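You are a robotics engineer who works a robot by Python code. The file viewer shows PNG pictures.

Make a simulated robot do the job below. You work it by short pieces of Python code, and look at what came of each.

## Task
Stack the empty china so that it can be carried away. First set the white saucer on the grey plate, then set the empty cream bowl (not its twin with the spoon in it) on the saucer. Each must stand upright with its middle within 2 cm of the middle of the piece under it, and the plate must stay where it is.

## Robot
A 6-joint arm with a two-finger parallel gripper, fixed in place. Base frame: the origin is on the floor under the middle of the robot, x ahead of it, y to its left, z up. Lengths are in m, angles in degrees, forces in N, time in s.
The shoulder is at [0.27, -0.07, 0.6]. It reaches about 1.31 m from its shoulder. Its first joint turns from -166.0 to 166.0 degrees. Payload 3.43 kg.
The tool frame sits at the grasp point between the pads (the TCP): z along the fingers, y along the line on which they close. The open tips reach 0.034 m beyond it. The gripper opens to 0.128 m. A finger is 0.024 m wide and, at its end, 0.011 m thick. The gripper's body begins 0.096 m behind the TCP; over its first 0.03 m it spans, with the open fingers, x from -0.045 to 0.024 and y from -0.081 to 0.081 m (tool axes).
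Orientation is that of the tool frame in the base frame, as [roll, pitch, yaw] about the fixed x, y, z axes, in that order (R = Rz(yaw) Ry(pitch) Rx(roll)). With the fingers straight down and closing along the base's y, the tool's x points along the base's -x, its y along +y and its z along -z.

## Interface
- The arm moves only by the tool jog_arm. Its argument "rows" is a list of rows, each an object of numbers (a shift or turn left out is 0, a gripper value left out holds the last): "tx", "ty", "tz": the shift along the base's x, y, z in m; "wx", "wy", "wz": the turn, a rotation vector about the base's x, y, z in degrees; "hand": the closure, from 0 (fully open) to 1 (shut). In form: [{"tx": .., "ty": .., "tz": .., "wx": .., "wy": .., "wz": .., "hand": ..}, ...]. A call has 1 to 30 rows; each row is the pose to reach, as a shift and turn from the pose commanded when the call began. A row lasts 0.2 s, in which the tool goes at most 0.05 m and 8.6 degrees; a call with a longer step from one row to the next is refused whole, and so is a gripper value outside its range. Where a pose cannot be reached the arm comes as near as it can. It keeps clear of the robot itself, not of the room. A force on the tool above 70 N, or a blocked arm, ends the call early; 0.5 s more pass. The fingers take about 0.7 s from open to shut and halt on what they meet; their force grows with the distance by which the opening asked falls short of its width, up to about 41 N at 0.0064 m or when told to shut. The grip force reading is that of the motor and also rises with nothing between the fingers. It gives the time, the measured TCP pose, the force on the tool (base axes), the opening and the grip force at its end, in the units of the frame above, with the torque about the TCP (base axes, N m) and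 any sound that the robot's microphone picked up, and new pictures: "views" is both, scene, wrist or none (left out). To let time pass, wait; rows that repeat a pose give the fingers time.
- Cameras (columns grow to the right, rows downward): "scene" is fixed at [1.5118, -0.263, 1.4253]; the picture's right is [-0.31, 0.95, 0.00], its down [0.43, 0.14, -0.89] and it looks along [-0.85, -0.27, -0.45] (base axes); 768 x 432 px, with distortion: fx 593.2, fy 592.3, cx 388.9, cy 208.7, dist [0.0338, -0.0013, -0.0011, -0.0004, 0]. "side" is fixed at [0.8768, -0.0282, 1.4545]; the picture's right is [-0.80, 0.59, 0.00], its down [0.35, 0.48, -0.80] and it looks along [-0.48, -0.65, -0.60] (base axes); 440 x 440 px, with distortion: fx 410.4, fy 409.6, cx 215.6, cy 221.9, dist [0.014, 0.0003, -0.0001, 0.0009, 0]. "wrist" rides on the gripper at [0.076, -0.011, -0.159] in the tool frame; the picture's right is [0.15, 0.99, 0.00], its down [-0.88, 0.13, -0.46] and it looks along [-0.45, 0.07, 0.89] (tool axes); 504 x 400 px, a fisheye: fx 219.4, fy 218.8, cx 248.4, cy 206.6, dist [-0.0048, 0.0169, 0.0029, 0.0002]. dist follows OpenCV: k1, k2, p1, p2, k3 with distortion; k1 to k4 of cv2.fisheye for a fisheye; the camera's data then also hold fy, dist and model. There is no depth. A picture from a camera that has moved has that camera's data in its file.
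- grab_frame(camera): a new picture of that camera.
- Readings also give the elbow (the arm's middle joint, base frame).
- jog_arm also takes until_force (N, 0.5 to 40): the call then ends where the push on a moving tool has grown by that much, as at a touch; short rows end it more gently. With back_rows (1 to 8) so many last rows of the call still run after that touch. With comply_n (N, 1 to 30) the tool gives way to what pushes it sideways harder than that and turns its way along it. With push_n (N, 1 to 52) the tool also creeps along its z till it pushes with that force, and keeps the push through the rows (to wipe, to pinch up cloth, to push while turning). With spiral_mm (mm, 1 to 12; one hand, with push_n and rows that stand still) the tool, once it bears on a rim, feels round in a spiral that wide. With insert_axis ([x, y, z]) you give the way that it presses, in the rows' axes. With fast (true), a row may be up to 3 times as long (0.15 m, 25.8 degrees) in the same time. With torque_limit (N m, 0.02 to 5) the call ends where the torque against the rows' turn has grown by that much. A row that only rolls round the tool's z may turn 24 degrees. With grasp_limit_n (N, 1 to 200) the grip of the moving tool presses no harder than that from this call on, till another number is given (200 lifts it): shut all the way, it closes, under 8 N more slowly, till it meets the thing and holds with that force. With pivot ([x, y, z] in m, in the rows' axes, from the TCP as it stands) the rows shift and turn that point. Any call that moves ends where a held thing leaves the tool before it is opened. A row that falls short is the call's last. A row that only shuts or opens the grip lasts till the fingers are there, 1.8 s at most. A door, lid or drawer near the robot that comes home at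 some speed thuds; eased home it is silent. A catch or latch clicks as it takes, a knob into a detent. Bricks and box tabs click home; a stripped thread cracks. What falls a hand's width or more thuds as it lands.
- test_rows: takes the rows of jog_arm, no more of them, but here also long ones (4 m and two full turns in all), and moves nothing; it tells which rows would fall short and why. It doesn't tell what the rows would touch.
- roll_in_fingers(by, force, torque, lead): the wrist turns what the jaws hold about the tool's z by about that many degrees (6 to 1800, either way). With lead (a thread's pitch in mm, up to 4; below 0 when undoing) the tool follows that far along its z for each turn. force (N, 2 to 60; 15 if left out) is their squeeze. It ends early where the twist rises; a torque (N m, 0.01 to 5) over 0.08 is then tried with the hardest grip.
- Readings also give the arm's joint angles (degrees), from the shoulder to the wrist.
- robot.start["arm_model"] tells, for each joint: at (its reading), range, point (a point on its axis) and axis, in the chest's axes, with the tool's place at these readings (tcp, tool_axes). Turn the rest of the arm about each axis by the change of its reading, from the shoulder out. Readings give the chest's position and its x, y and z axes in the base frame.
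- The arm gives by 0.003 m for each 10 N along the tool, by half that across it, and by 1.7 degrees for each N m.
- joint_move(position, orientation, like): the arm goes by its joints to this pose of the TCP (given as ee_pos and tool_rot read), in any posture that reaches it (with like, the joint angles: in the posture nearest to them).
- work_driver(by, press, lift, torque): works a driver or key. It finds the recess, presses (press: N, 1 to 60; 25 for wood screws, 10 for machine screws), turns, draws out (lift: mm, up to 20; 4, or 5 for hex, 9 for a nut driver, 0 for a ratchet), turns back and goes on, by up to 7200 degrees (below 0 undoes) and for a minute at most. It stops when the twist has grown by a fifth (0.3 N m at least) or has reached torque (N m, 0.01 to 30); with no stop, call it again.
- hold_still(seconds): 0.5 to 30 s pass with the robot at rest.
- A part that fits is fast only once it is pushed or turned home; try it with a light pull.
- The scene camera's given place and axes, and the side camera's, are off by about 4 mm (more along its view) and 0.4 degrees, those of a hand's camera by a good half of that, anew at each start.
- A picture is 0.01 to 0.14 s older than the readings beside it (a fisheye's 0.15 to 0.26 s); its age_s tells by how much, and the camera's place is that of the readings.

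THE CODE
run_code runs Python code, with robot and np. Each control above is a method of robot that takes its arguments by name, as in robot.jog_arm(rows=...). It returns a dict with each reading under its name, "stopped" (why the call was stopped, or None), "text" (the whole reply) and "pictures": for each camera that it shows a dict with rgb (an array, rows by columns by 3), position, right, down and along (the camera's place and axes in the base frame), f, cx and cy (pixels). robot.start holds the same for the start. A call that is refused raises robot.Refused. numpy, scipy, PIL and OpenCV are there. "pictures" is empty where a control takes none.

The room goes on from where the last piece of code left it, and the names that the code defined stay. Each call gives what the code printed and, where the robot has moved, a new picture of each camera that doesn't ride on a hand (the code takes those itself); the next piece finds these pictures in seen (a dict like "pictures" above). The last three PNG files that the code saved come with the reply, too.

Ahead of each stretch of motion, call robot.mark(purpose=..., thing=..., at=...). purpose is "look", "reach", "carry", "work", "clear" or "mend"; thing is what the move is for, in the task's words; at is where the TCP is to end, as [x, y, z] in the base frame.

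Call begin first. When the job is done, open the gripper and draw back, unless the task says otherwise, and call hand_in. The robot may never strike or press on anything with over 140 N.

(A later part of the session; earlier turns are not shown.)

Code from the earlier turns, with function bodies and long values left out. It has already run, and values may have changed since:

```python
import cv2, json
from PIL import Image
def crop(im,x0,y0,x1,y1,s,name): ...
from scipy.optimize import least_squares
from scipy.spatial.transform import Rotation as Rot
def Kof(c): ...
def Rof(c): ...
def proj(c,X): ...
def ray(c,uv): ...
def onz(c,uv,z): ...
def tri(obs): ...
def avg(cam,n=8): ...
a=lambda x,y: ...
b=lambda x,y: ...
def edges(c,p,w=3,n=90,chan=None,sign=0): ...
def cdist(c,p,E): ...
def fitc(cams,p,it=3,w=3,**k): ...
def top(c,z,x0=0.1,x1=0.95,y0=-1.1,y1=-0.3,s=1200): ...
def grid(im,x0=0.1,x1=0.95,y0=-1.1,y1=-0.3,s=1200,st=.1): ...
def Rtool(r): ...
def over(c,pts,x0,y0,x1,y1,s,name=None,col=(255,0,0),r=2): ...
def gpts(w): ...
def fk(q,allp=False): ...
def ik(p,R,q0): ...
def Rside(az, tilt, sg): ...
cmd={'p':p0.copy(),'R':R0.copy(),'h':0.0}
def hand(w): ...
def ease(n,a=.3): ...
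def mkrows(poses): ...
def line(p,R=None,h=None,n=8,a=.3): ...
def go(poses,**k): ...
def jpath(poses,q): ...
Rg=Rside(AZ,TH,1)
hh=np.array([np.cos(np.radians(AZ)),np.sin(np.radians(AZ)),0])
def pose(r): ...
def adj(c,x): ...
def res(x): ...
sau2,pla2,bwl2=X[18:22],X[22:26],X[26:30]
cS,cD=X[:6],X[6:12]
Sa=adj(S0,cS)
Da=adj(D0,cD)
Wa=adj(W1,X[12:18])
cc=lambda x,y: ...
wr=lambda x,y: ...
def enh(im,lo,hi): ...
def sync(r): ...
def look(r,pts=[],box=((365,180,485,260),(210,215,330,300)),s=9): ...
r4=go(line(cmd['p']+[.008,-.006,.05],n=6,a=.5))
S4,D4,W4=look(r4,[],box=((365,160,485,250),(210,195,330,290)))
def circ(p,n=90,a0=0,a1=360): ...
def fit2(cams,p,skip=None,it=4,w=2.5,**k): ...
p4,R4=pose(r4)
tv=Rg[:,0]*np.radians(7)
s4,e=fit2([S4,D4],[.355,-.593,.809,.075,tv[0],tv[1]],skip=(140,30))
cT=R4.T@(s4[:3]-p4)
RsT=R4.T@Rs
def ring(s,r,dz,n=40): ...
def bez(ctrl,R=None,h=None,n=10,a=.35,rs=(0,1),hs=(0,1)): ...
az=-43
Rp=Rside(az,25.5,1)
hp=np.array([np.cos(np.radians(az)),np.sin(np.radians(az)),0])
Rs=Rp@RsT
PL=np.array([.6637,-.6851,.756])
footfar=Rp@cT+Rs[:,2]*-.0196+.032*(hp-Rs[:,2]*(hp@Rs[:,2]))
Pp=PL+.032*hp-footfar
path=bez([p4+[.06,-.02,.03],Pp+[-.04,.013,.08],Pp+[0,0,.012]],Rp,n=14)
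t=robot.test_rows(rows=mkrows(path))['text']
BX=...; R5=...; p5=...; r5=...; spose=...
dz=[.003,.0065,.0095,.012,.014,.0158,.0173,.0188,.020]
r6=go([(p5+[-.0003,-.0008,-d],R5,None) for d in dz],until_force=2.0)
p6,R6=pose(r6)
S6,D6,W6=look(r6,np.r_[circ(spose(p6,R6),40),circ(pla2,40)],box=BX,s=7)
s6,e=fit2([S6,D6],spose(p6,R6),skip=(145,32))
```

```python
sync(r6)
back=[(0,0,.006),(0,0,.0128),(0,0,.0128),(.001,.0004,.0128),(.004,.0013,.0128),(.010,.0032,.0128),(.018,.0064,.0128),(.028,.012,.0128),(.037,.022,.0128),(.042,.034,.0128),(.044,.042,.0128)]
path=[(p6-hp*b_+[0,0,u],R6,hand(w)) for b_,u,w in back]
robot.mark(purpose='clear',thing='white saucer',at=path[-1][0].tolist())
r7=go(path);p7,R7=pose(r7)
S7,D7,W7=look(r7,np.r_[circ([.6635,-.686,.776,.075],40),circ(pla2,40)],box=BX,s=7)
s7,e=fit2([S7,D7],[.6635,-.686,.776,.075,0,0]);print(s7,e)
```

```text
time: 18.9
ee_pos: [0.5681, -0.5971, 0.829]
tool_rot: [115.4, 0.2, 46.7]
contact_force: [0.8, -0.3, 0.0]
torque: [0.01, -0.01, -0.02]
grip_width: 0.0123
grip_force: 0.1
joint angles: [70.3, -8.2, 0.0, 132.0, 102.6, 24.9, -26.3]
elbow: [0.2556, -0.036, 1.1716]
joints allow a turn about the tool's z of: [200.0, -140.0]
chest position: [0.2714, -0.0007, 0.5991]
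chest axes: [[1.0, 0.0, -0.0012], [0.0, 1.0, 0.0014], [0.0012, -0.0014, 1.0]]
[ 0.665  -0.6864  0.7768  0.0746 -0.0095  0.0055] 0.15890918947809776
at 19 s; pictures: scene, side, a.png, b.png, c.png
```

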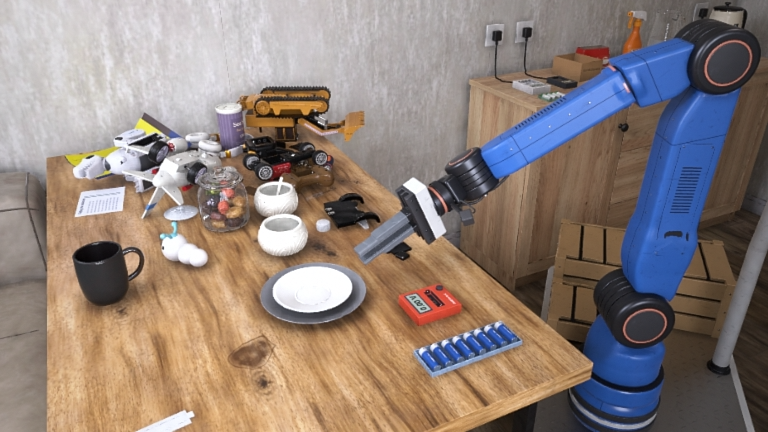

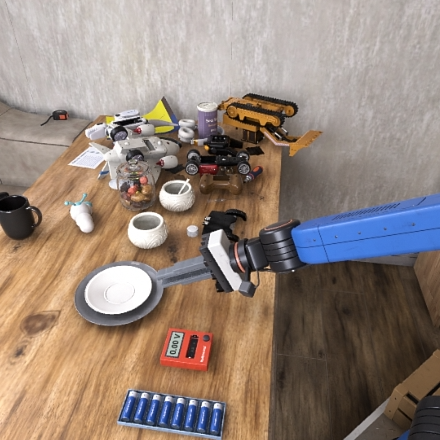

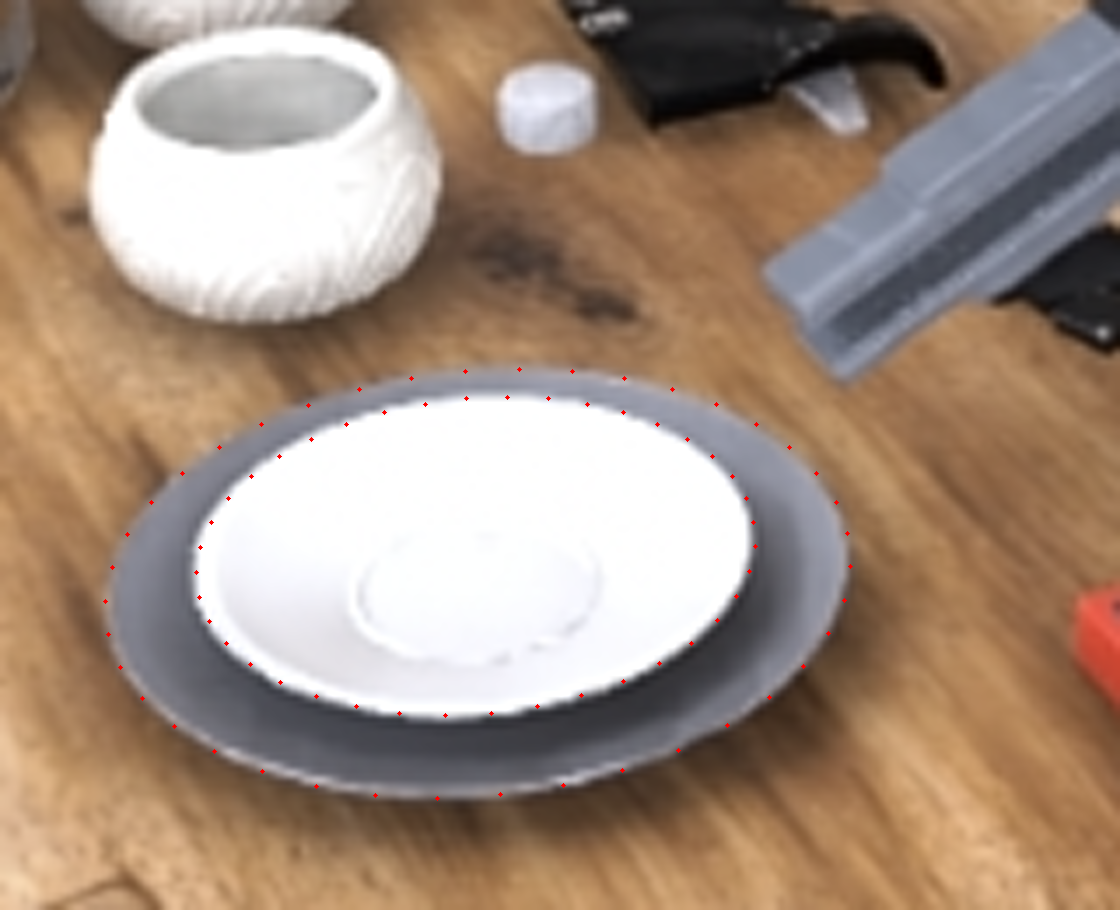

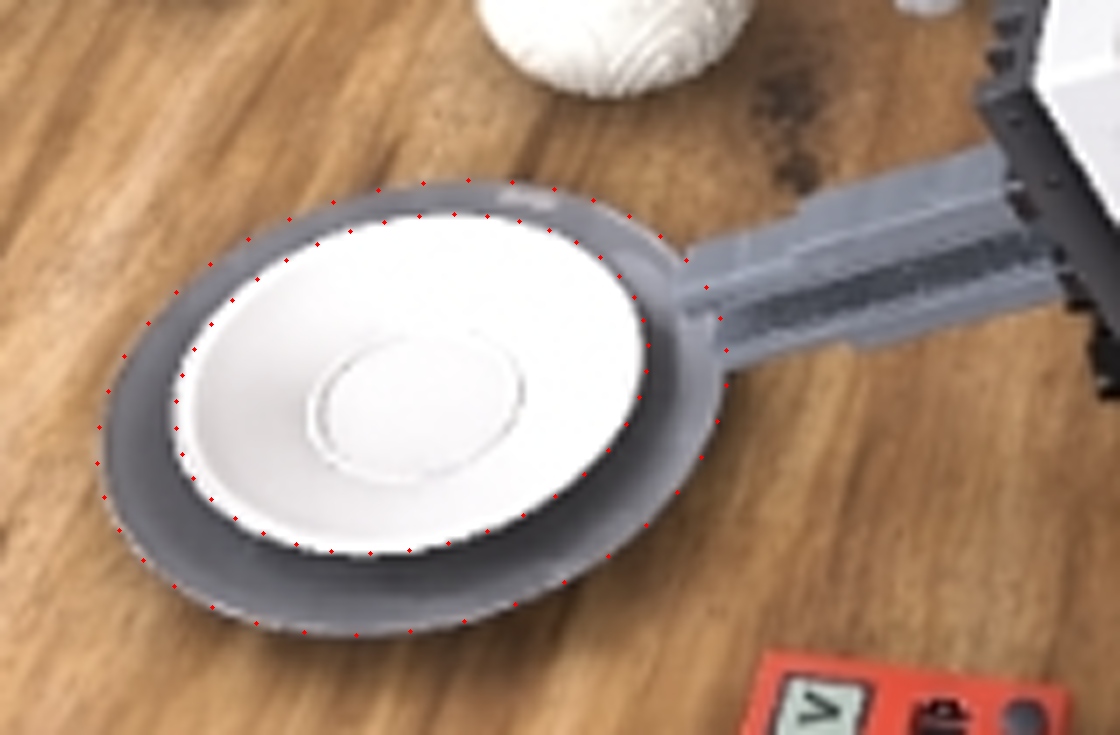

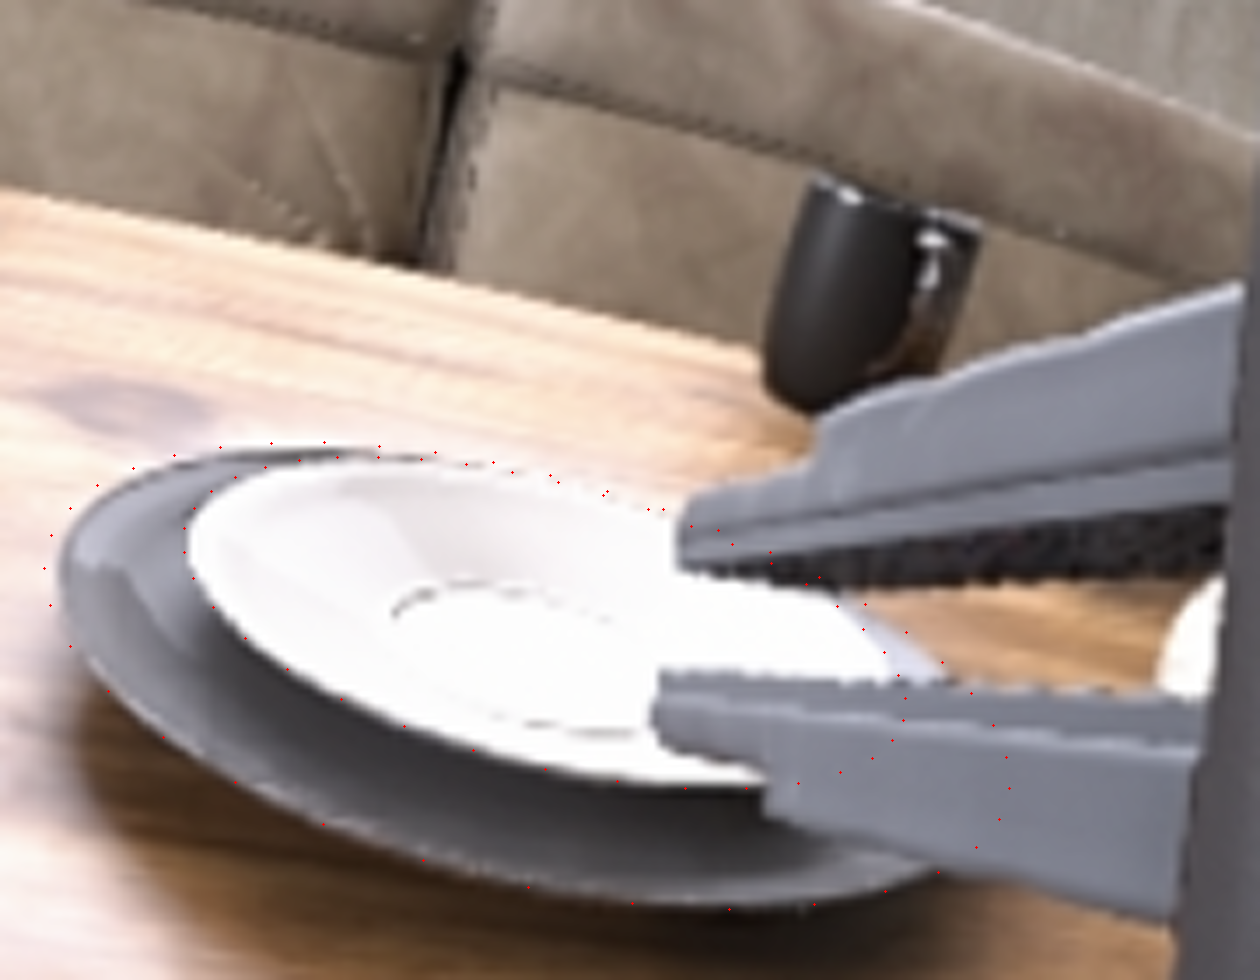

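```python
prof=[(.030,.750),(.043,.757),(.051,.768),(.0535,.781),(.051,.794),(.045,.806),(.041,.813)]
B=bwl2[:2].copy()
def sil(c,B,dz=0,s=9,pad=12):
    pts=np.vstack([circ([B[0],B[1],z+dz,r],60) for r,z in prof]);uv=proj(c,pts);m=uv.mean(0).astype(int);h=int(np.abs(uv-m).max())+pad
    x0,y0=max(m[0]-h,0),max(m[1]-h,0);s=600/(2*h)
    im=cv2.resize(c['rgb'][y0:y0+2*h,x0:x0+2*h],(600,600),interpolation=cv2.INTER_CUBIC)
    H=cv2.convexHull((((uv-[x0,y0]+.5)*s-.5)).astype(np.int32));cv2.polylines(im,[H],True,(255,0,0),1);return im
Image.fromarray(np.vstack([np.hstack([sil(S7,B),sil(D7,B)]),np.hstack([np.rot90(sil(Wa,B)),np.rot90(sil(W4,B))])])).save('a.png')
for n,p,q in [('twin',(224,145),(583,140))]: print(n,tri([(Sa,a(*p)),(Da,b(*q))]))
print('jar knob',tri([(Sa,np.array([218,160.])),(Da,np.array([133,154.]))]))
print('jar lid',tri([(Sa,np.array([219,177.])),(Da,np.array([133,168.]))]))
print('caterp',tri([(Sa,np.array([199,258.])),(Da,np.array([87,226.]))]))
sync(r7)
Rb=Rside(-43,90,1)
Pa=np.r_[B,.872]
path=bez([p7+[-.012,-.03,.05],Pa+[.005,.04,.06],Pa],Rb,0.0,n=14,rs=(0,.92),hs=(.1,.85))
q=np.array(r7['joint angles'])
for p,R,h in path:
    q,e=ik(p,R,q);G=gpts(.128*(1-h))@R.T+p;print(p,q.round(),round(h,2),G[:,2].min().round(3))
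print(robot.test_rows(rows=mkrows(path))['text'])
```

```text
twin (array([ 0.3606, -0.9209,  0.8132]), [array([0.23, 0.43]), array([-0.08, -0.39])])
jar knob (array([ 0.441 , -1.0115,  0.9086]), [array([-0.06, -0.12]), array([0.02, 0.11])])
jar lid (array([ 0.4478, -1.0099,  0.8681]), [array([0.26, 0.51]), array([-0.09, -0.44])])
caterp (array([ 0.6278, -0.9594,  0.7686]), [array([0.02, 0.04]), array([-0.01, -0.03])])
[ 0.5673 -0.5993  0.8323] [ 70.  -8.   0. 131.  99.  24. -23.] 0.9 0.802
[ 0.5648 -0.6066  0.8409] [ 71.  -8.   0. 128.  85.  23.  -9.] 0.9 0.809
[ 0.5607 -0.6198  0.8524] [ 71.  -7.   0. 124.  65.  25.  10.] 0.87 0.817
[ 0.5555 -0.6381  0.8643] [ 71.  -5.   0. 118.  47.  30.  28.] 0.76 0.822
[ 0.5498 -0.6596  0.8752] [ 72.  -2.   0. 111.  33.  37.  41.] 0.65 0.828
[ 0.544  -0.6823  0.8843] [ 72.   1.   0. 104.  24.  45.  49.] 0.53 0.833
[ 0.5382 -0.7057  0.8913] [72.  5.  0. 97. 17. 53. 54.] 0.42 0.838
[ 0.5325 -0.7296  0.8963] [72.  9.  0. 90. 12. 62. 57.] 0.3 0.843
[ 0.5269 -0.754   0.8986] [72. 14.  0. 82.  8. 70. 59.] 0.19 0.849
[ 0.5215 -0.7781  0.8975] [72. 19.  0. 74.  5. 79. 61.] 0.08 0.852
[ 0.5171 -0.7994  0.892 ] [72. 24.  0. 67.  2. 86. 61.] 0.0 0.854
[ 0.5143 -0.8148  0.8833] [72. 27.  0. 63. -0. 90. 61.] 0.0 0.849
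[ 0.513  -0.8229  0.8752] [72. 28.  0. 63. -0. 89. 61.] 0.0 0.841
[ 0.5127 -0.8252  0.872 ] [72. 28.  0. 63. -0. 89. 61.] 0.0 0.838
every row is in reach
at 19 s; pictures: scene, side, a.png
```

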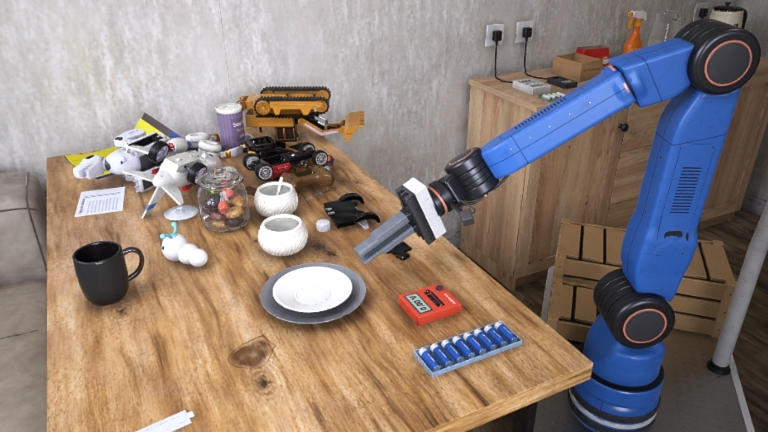

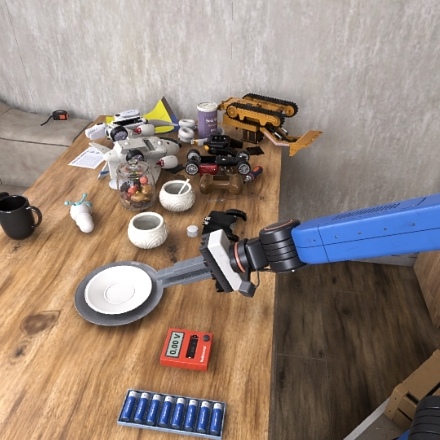

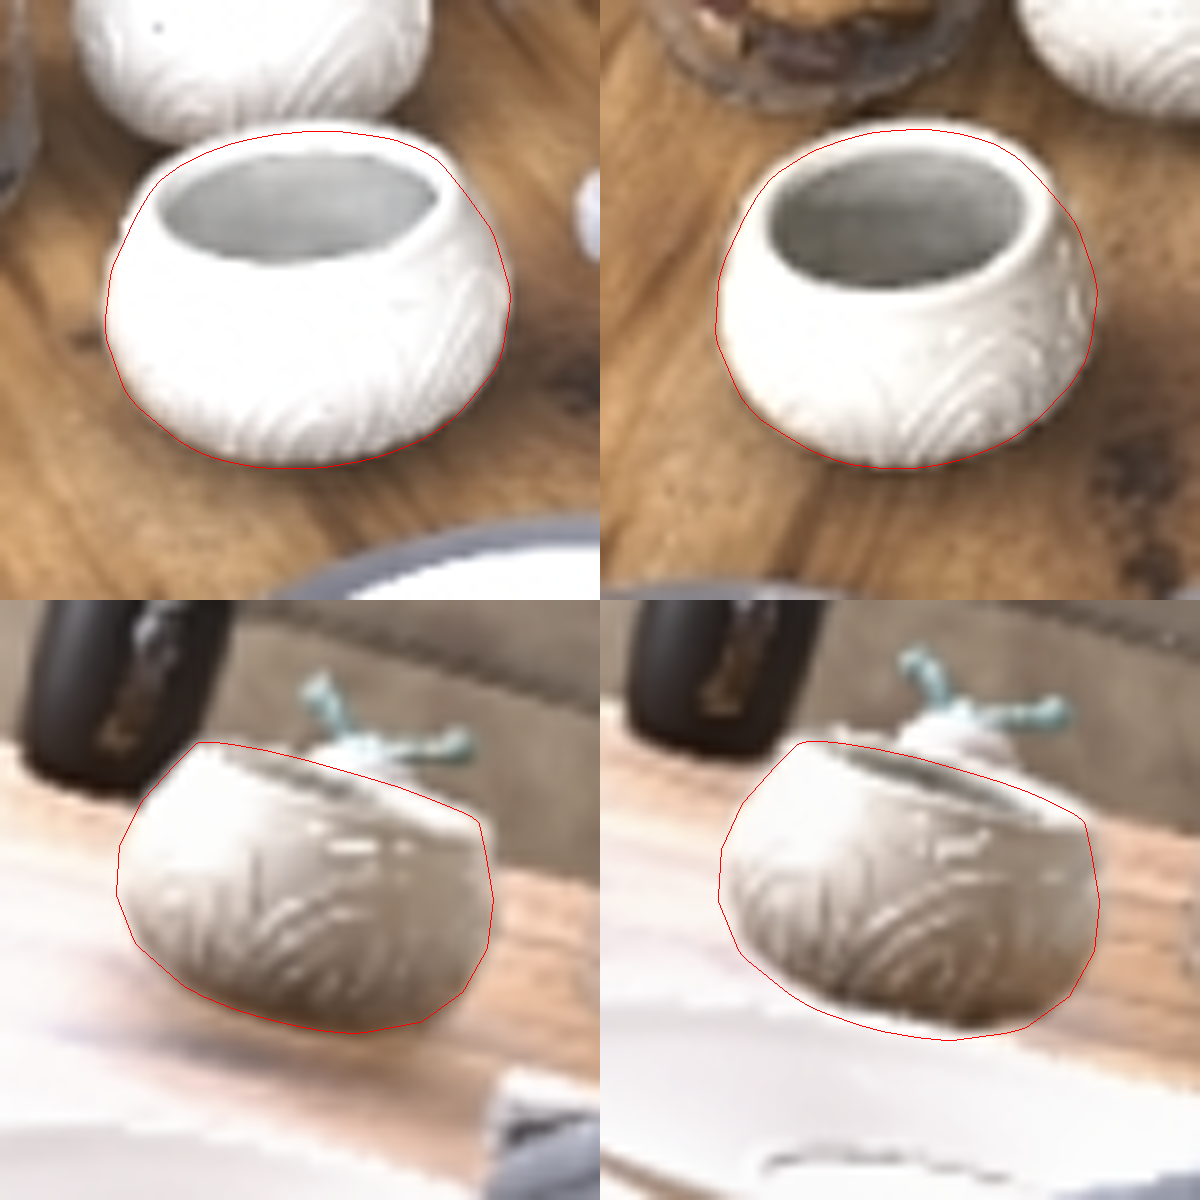

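```python
path=bez([p7+[-.012,-.03,.05],Pa+[.005,.04,.06],Pa],Rb,0.0,n=16,rs=(0,.92),hs=(.1,.85))
robot.mark(purpose='reach',thing='empty cream bowl',at=[float(B[0]),float(B[1]),.806])
r8=go(path);p8,R8=pose(r8)
def look2(pts,box,s=6):
    Sx=adj(avg('scene'),cS);Dx=adj(avg('side'),cD);Wx=avg('wrist')
    over(Sx,pts,*box[0],s,'a.png');over(Dx,pts,*box[1],s,'b.png');over(Wx,pts,110,40,400,280,4,'c.png',r=1)
    return Sx,Dx,Wx
BY=((225,140,405,335),(60,160,220,335))
G=gpts(r8['grip_width'])[:8]@R8.T+p8
S8,D8,W8=look2(np.r_[G,circ(bwl2,30),circ([B[0],B[1],.782,.0535],40),circ(s7,40)],BY,5)
```

```text
time: 22.4
ee_pos: [0.5152, -0.8257, 0.8722]
tool_rot: [-179.7, -0.4, 47.0]
contact_force: [0.5, 0.3, -0.1]
torque: [-0.03, -0.01, -0.01]
grip_width: 0.1278
grip_force: 0.0
joint angles: [72.1, 27.5, 0.0, 62.8, 0.2, 89.9, 60.8]
elbow: [0.3623, -0.3601, 1.0845]
joints allow a turn about the tool's z of: [110.0, -230.0]
chest position: [0.27, -0.0021, 0.599]
chest axes: [[1.0, 0.0, -0.0014], [0.0, 1.0, 0.0031], [0.0014, -0.0031, 1.0]]
at 22 s; pictures: scene, side, a.png, b.png, c.png
```

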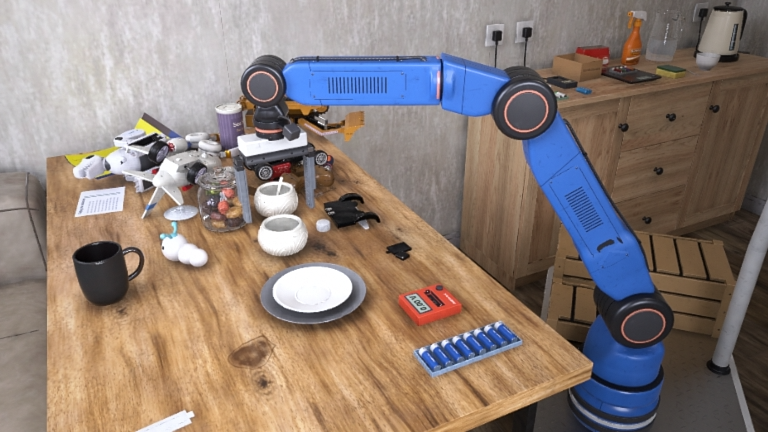

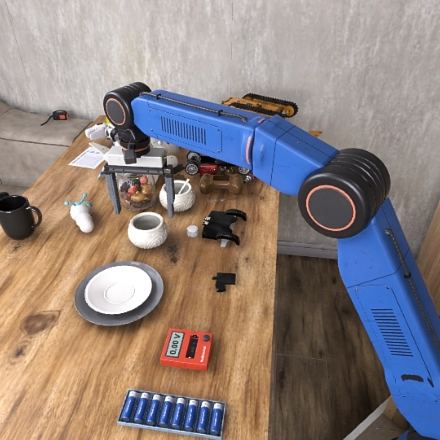

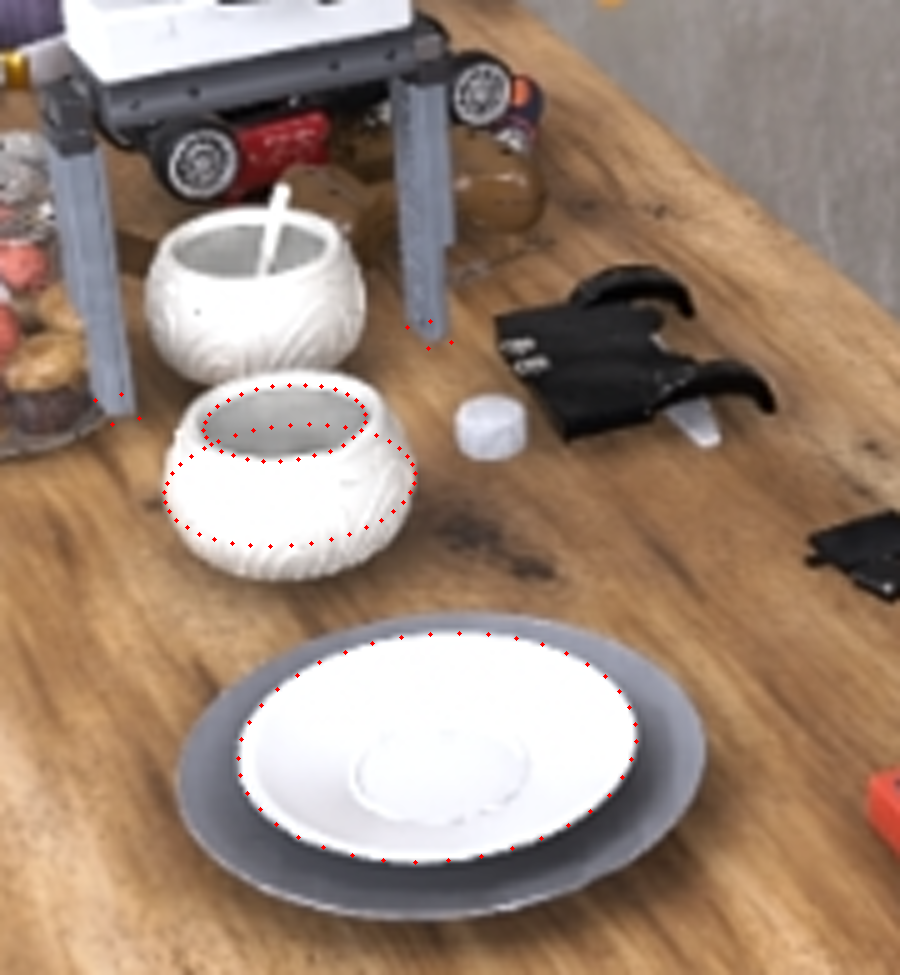

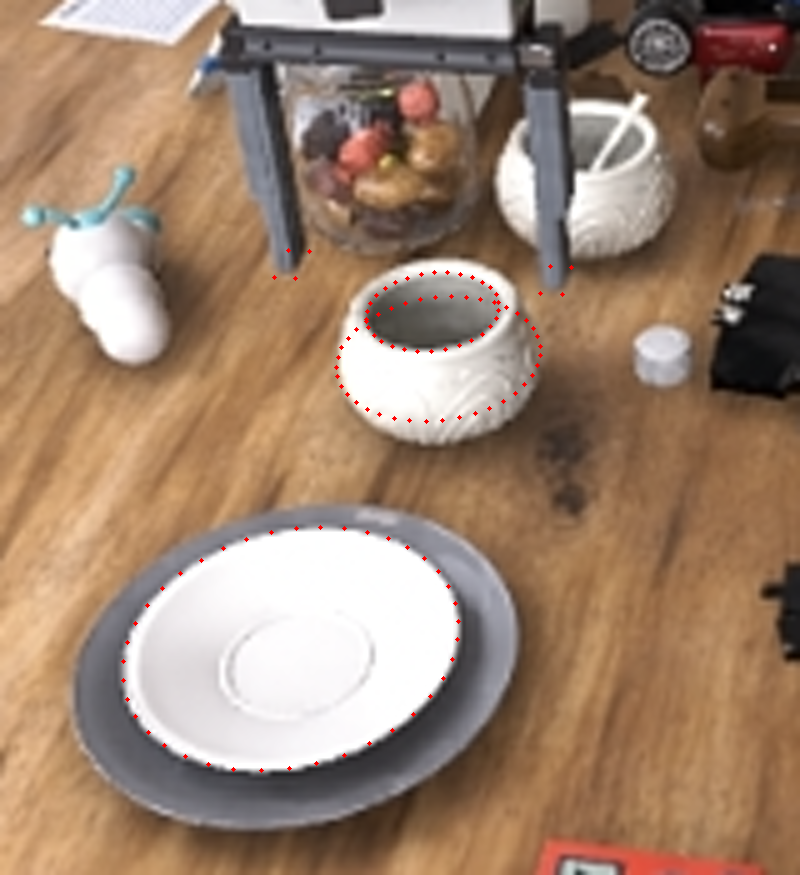

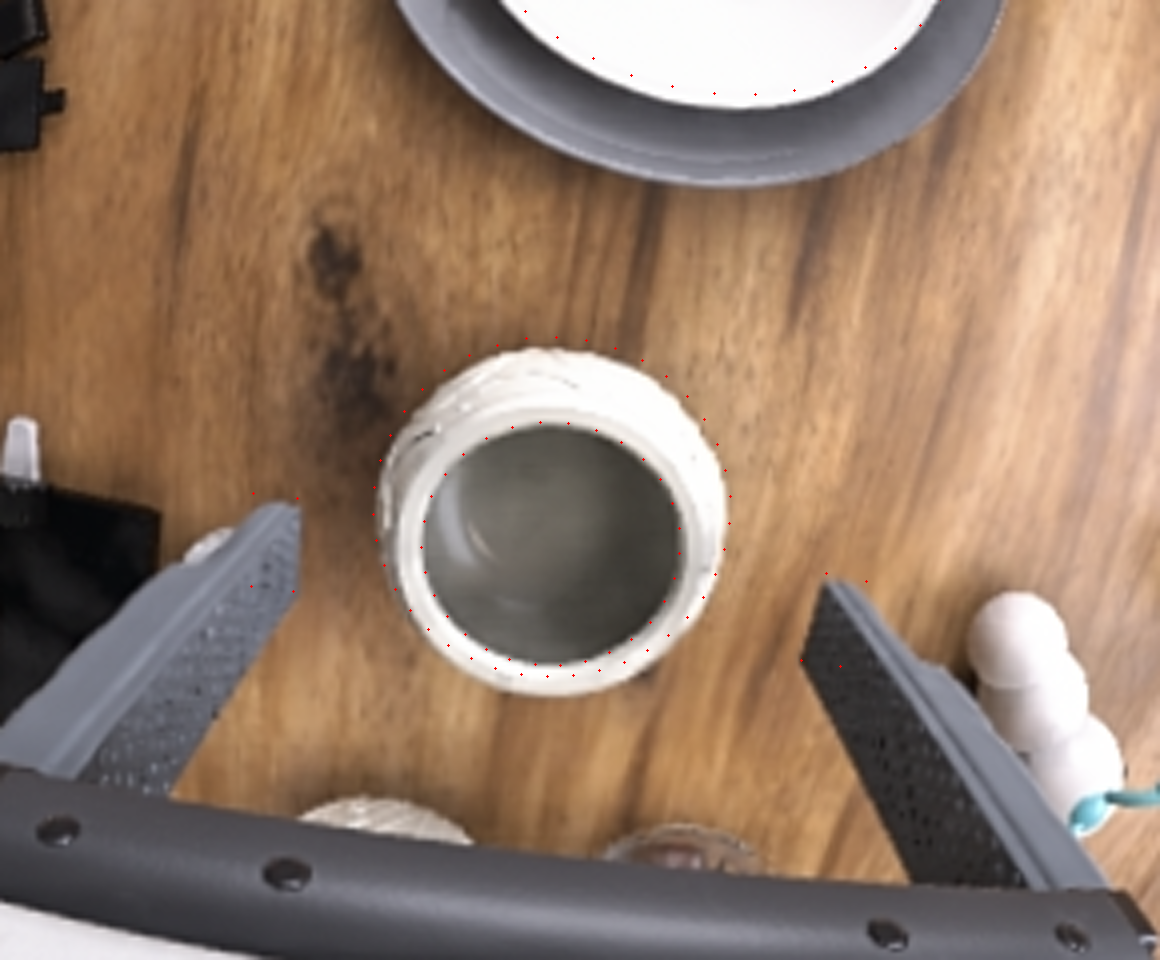

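```python
sync(r8)
Pb=np.array([.5123,-.8256,.8055])
robot.mark(purpose='reach',thing='empty cream bowl',at=Pb.tolist())
r9=go(line(Pb,Rb,n=6,a=.45))
if not r9['stopped'] and np.linalg.norm(r9['contact_force'])<4 and np.linalg.norm(np.array(r9['ee_pos'])-Pb)<.004:
    sync(r9)
    r10=go([(cmd['p'],cmd['R'],1.0)],grasp_limit_n=25);p10,R10=pose(r10)
    S10,D10,W10=look2(np.r_[gpts(r10['grip_width'])[:8]@R10.T+p10,circ(bwl2,30)],BY,5)
```

```text
time: 23.9
ee_pos: [0.5108, -0.8255, 0.8051]
tool_rot: [179.9, 0.0, 47.1]
contact_force: [0.2, 0.4, 0.2]
torque: [0.0, -0.01, -0.04]
grip_width: 0.1278
grip_force: 0.0
joint angles: [72.4, 27.0, 0.0, 71.7, 0.2, 81.1, 60.5]
elbow: [0.3597, -0.3569, 1.0893]
joints allow a turn about the tool's z of: [110.0, -230.0]
chest position: [0.27, -0.002, 0.599]
chest axes: [[1.0, 0.0, -0.0014], [0.0, 1.0, 0.0031], [0.0014, -0.0031, 1.0]]
time: 25.7
ee_pos: [0.5106, -0.8258, 0.8054]
tool_rot: [-180.0, 0.1, 47.1]
contact_force: [-1.2, -1.0, 0.8]
mean force: [0.03, 0.0, 0.04]
torque: [-0.04, -0.03, -0.03]
grip_width: 0.1027
grip_force: 24.6
joint angles: [72.3, 27.0, 0.0, 71.7, -0.1, 81.0, 60.6]
elbow: [0.3597, -0.3569, 1.0893]
joints allow a turn about the tool's z of: [110.0, -230.0]
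chest position: [0.27, -0.002, 0.599]
chest axes: [[1.0, 0.0, -0.0013], [0.0, 1.0, 0.003], [0.0013, -0.003, 1.0]]
at 26 s; pictures: scene, side, a.png, b.png, c.png
```

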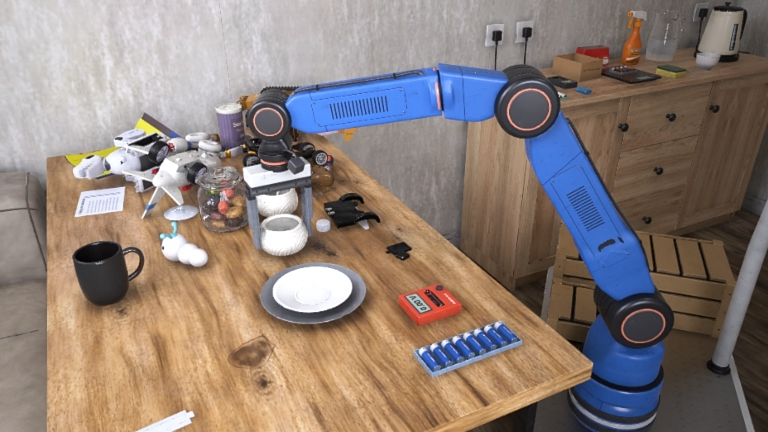

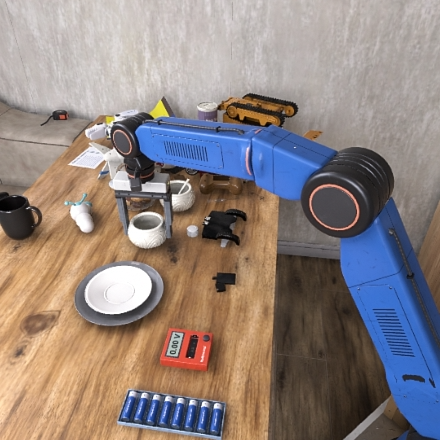

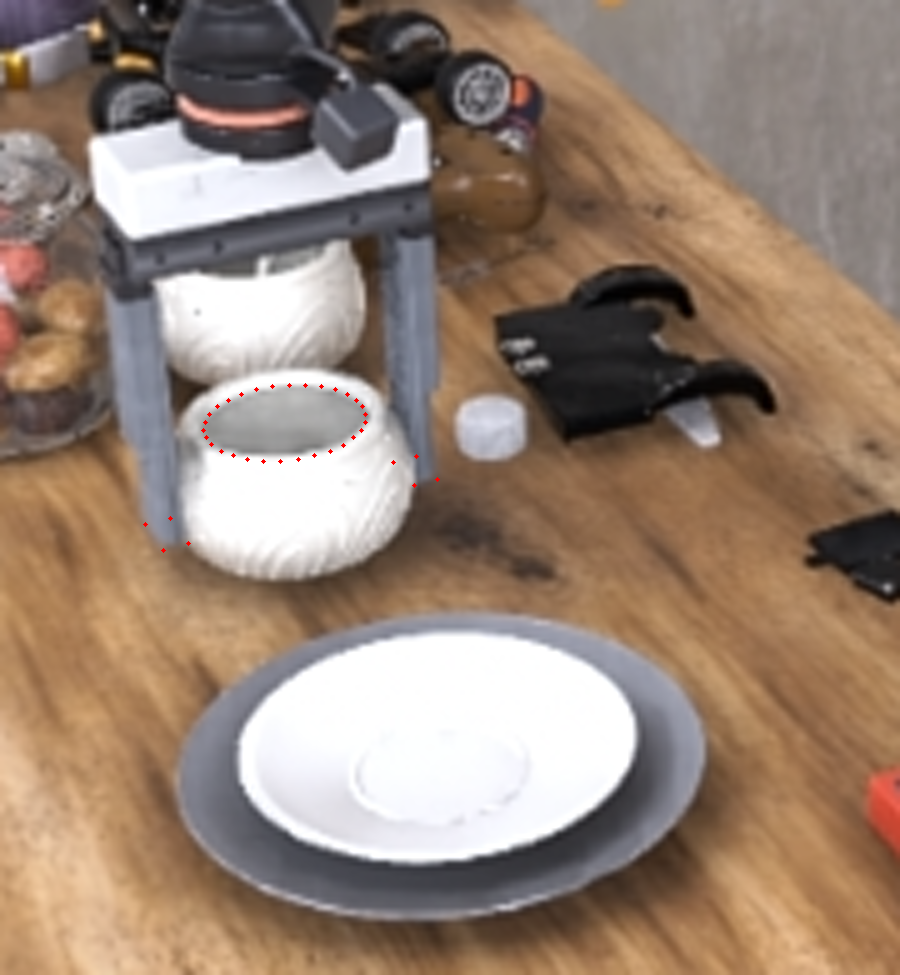

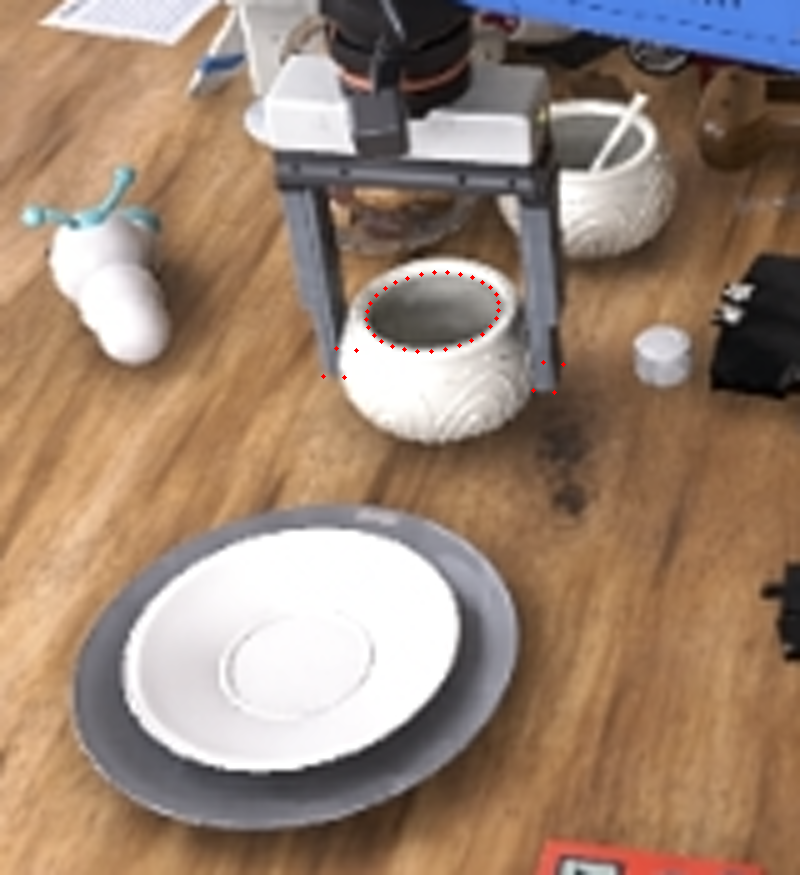

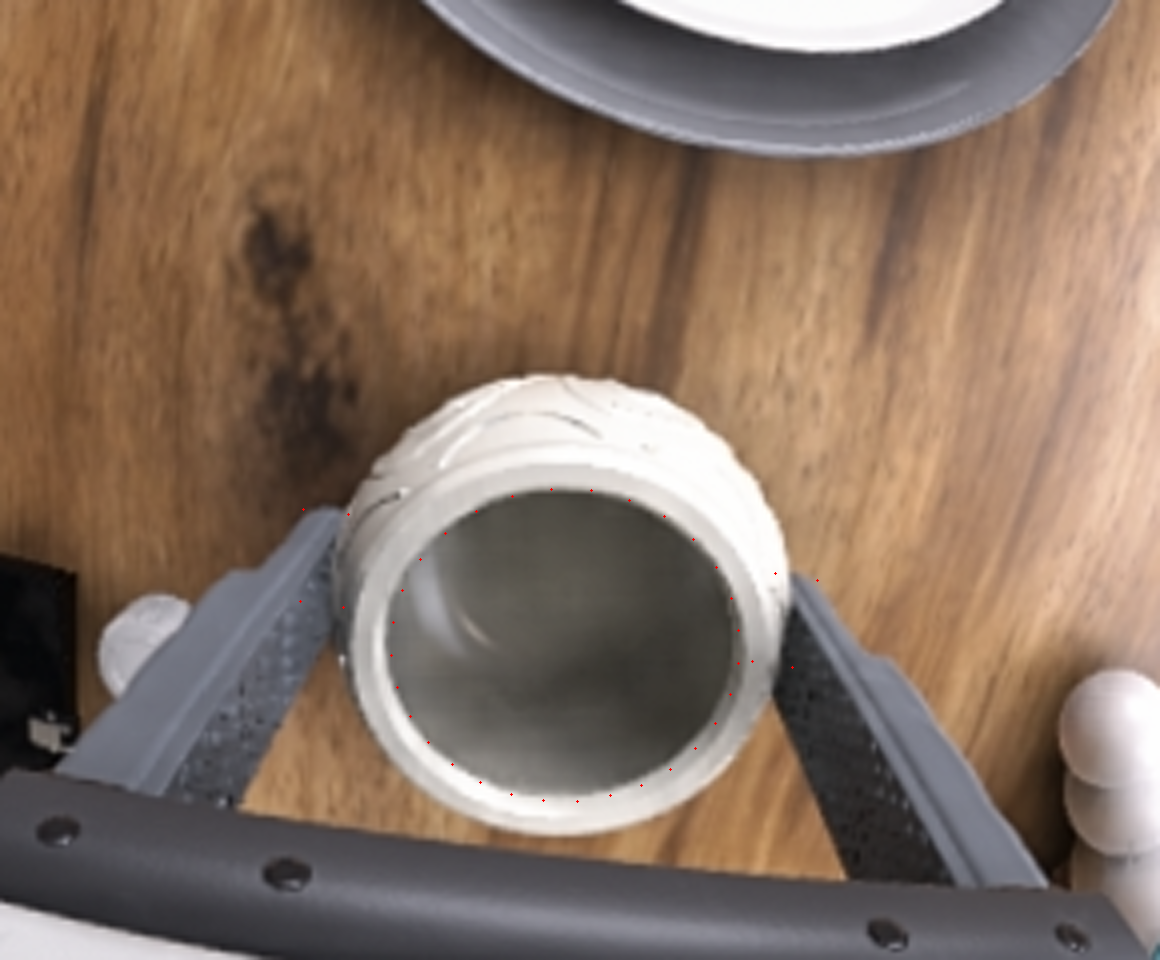

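```python
sync(r10)
Pq=np.array([.6627,-.6868,.817])
robot.mark(purpose='carry',thing='empty cream bowl',at=Pq.tolist())
path=bez([p10+[0,0,.085],Pq+[0,0,.085],Pq+[0,0,.015]],Rb,n=14,a=.4)
r11=go(path);p11,R11=pose(r11)
BZ=((245,195,385,335),(55,215,185,335))
b11=np.r_[bwl2[:3]+p11-p10,bwl2[3],0,0]
S11,D11,W11=look2(np.r_[circ(b11,30),circ(s7,40)],BZ,7)
print(b11,fit2([S11,D11],b11,w=2,chan=[1,1,1],sign=1),fit2([S10,D10],np.r_[bwl2,0,0],w=2,chan=[1,1,1],sign=1))
```

```text
time: 28.8
ee_pos: [0.6624, -0.6869, 0.833]
tool_rot: [-179.9, 0.0, 47.1]
contact_force: [0.9, 0.3, -1.5]
torque: [-0.02, -0.01, 0.01]
grip_width: 0.1026
grip_force: 24.6
joint angles: [57.4, 20.1, 0.0, 79.2, -0.2, 80.5, 75.5]
elbow: [0.3989, -0.2737, 1.1241]
joints allow a turn about the tool's z of: [90.0, -240.0]
chest position: [0.2702, -0.0018, 0.5989]
chest axes: [[1.0, 0.0001, -0.0016], [-0.0001, 1.0, 0.0027], [0.0016, -0.0027, 1.0]]
[ 0.6645 -0.6863  0.8398  0.0343  0.      0.    ] (array([ 0.6626, -0.6878,  0.8391,  0.0357,  0.0351, -0.0434]), np.float64(0.28012259467669304)) (array([ 0.5115, -0.8256,  0.8121,  0.0353,  0.0335, -0.0407]), np.float64(0.21590804229786995))
at 29 s; pictures: scene, side, a.png, b.png, c.png
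```

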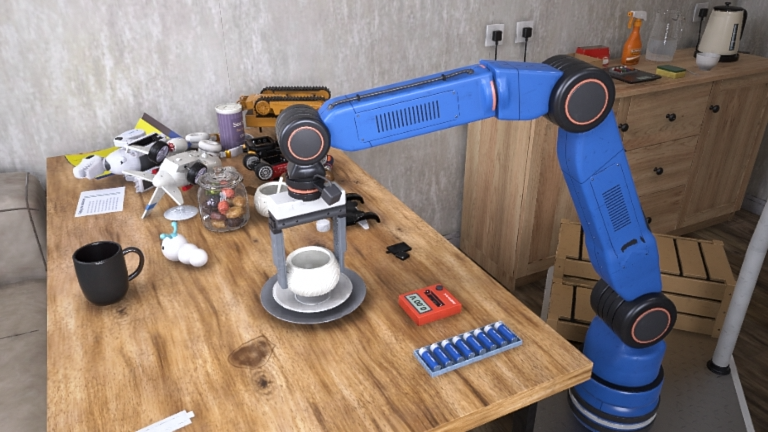

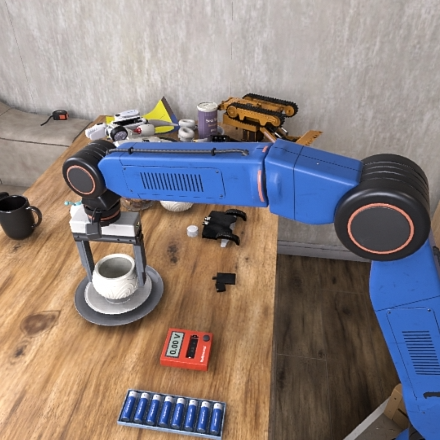

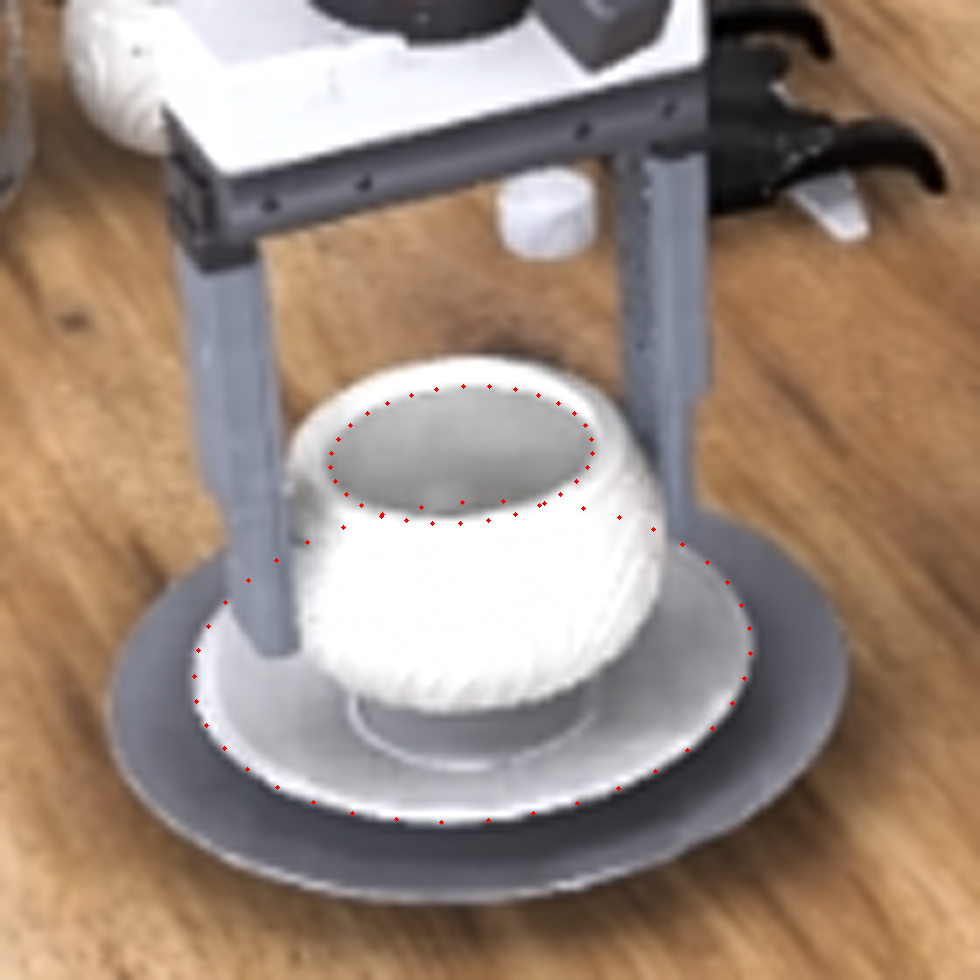

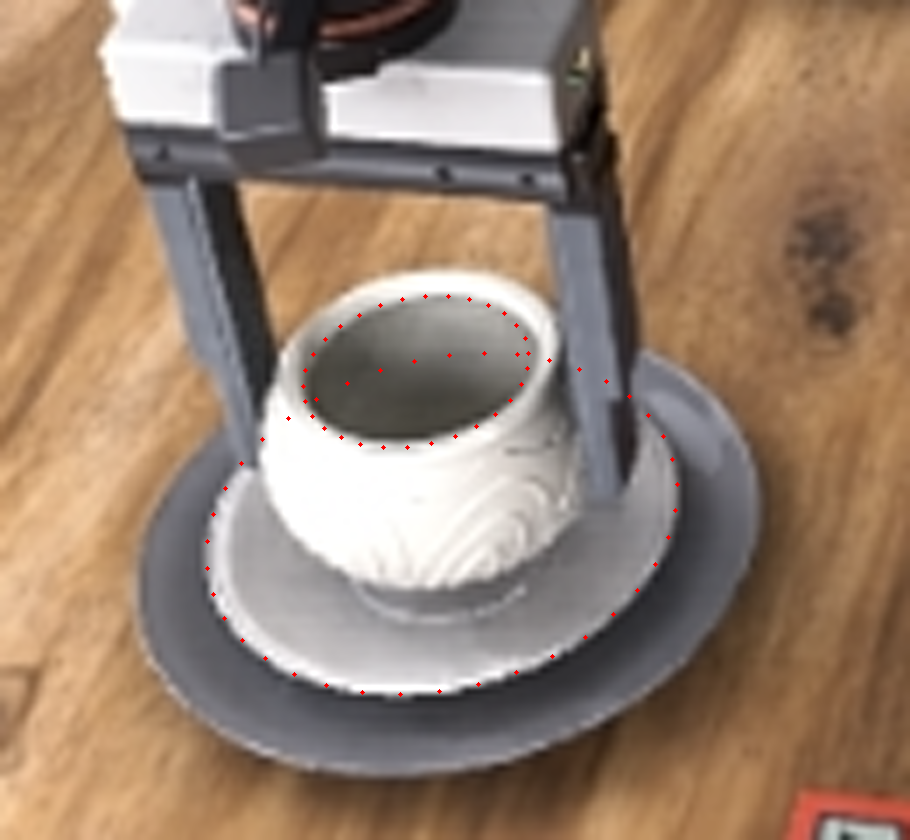

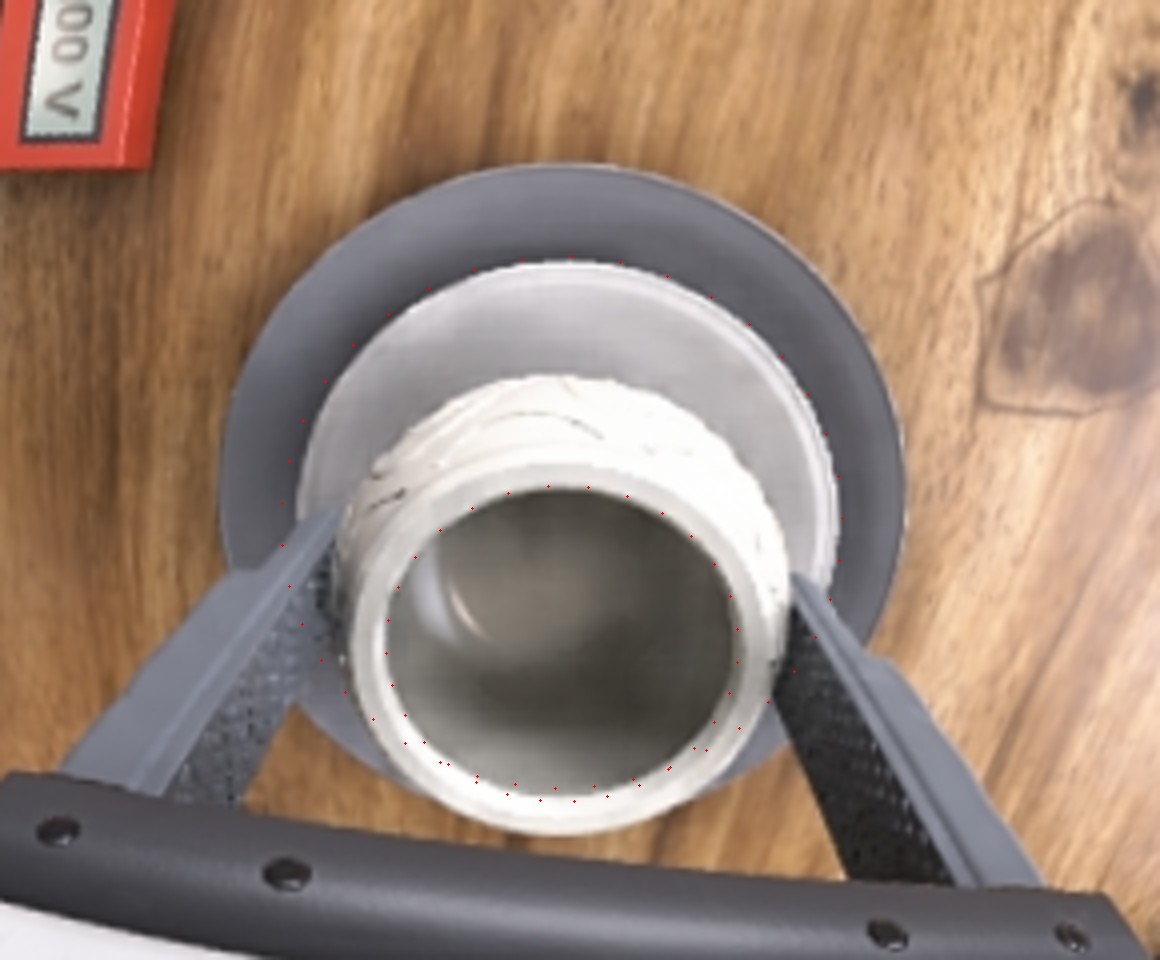

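```python
sync(r11)
robot.mark(purpose='carry',thing='empty cream bowl',at=[.6637,-.6865,.817])
dz=[.003,.0065,.0095,.012,.0138,.0152,.0164,.0176,.0188,.020]
r12=go([(p11+[.0015,.0003,-d],R11,None) for d in dz],until_force=2.5);p12,R12=pose(r12)
b12=np.r_[bwl2[:3]+p12-p10,bwl2[3],0,0]
S12,D12,W12=look2(np.r_[circ(b12,30),circ(s7,40)],BZ,7)
print(b12,fit2([S12,D12],b12,w=2,chan=[1,1,1],sign=1))
```

```text
time: 30.9
ee_pos: [0.6646, -0.685, 0.8163]
tool_rot: [-179.9, 0.0, 47.1]
contact_force: [0.4, 0.0, -1.8]
torque: [-0.02, -0.02, 0.0]
grip_width: 0.1026
grip_force: 24.3
joint angles: [57.4, 20.3, 0.0, 80.7, -0.1, 78.8, 75.6]
elbow: [0.4008, -0.2735, 1.1209]
joints allow a turn about the tool's z of: [90.0, -240.0]
chest position: [0.2701, -0.0018, 0.599]
chest axes: [[1.0, 0.0, -0.0016], [0.0, 1.0, 0.0026], [0.0016, -0.0026, 1.0]]
stopped in row 8: the force on the tool changed by as much as was asked; the commanded pose now lies on the row's line, as far along as the tool got
[ 0.6667 -0.6844  0.8231  0.0343  0.      0.    ] (array([ 0.6638, -0.6878,  0.8236,  0.0356,  0.0297, -0.0335]), np.float64(0.27618352034394605))
at 31 s; pictures: scene, side, a.png, b.png, c.png
```

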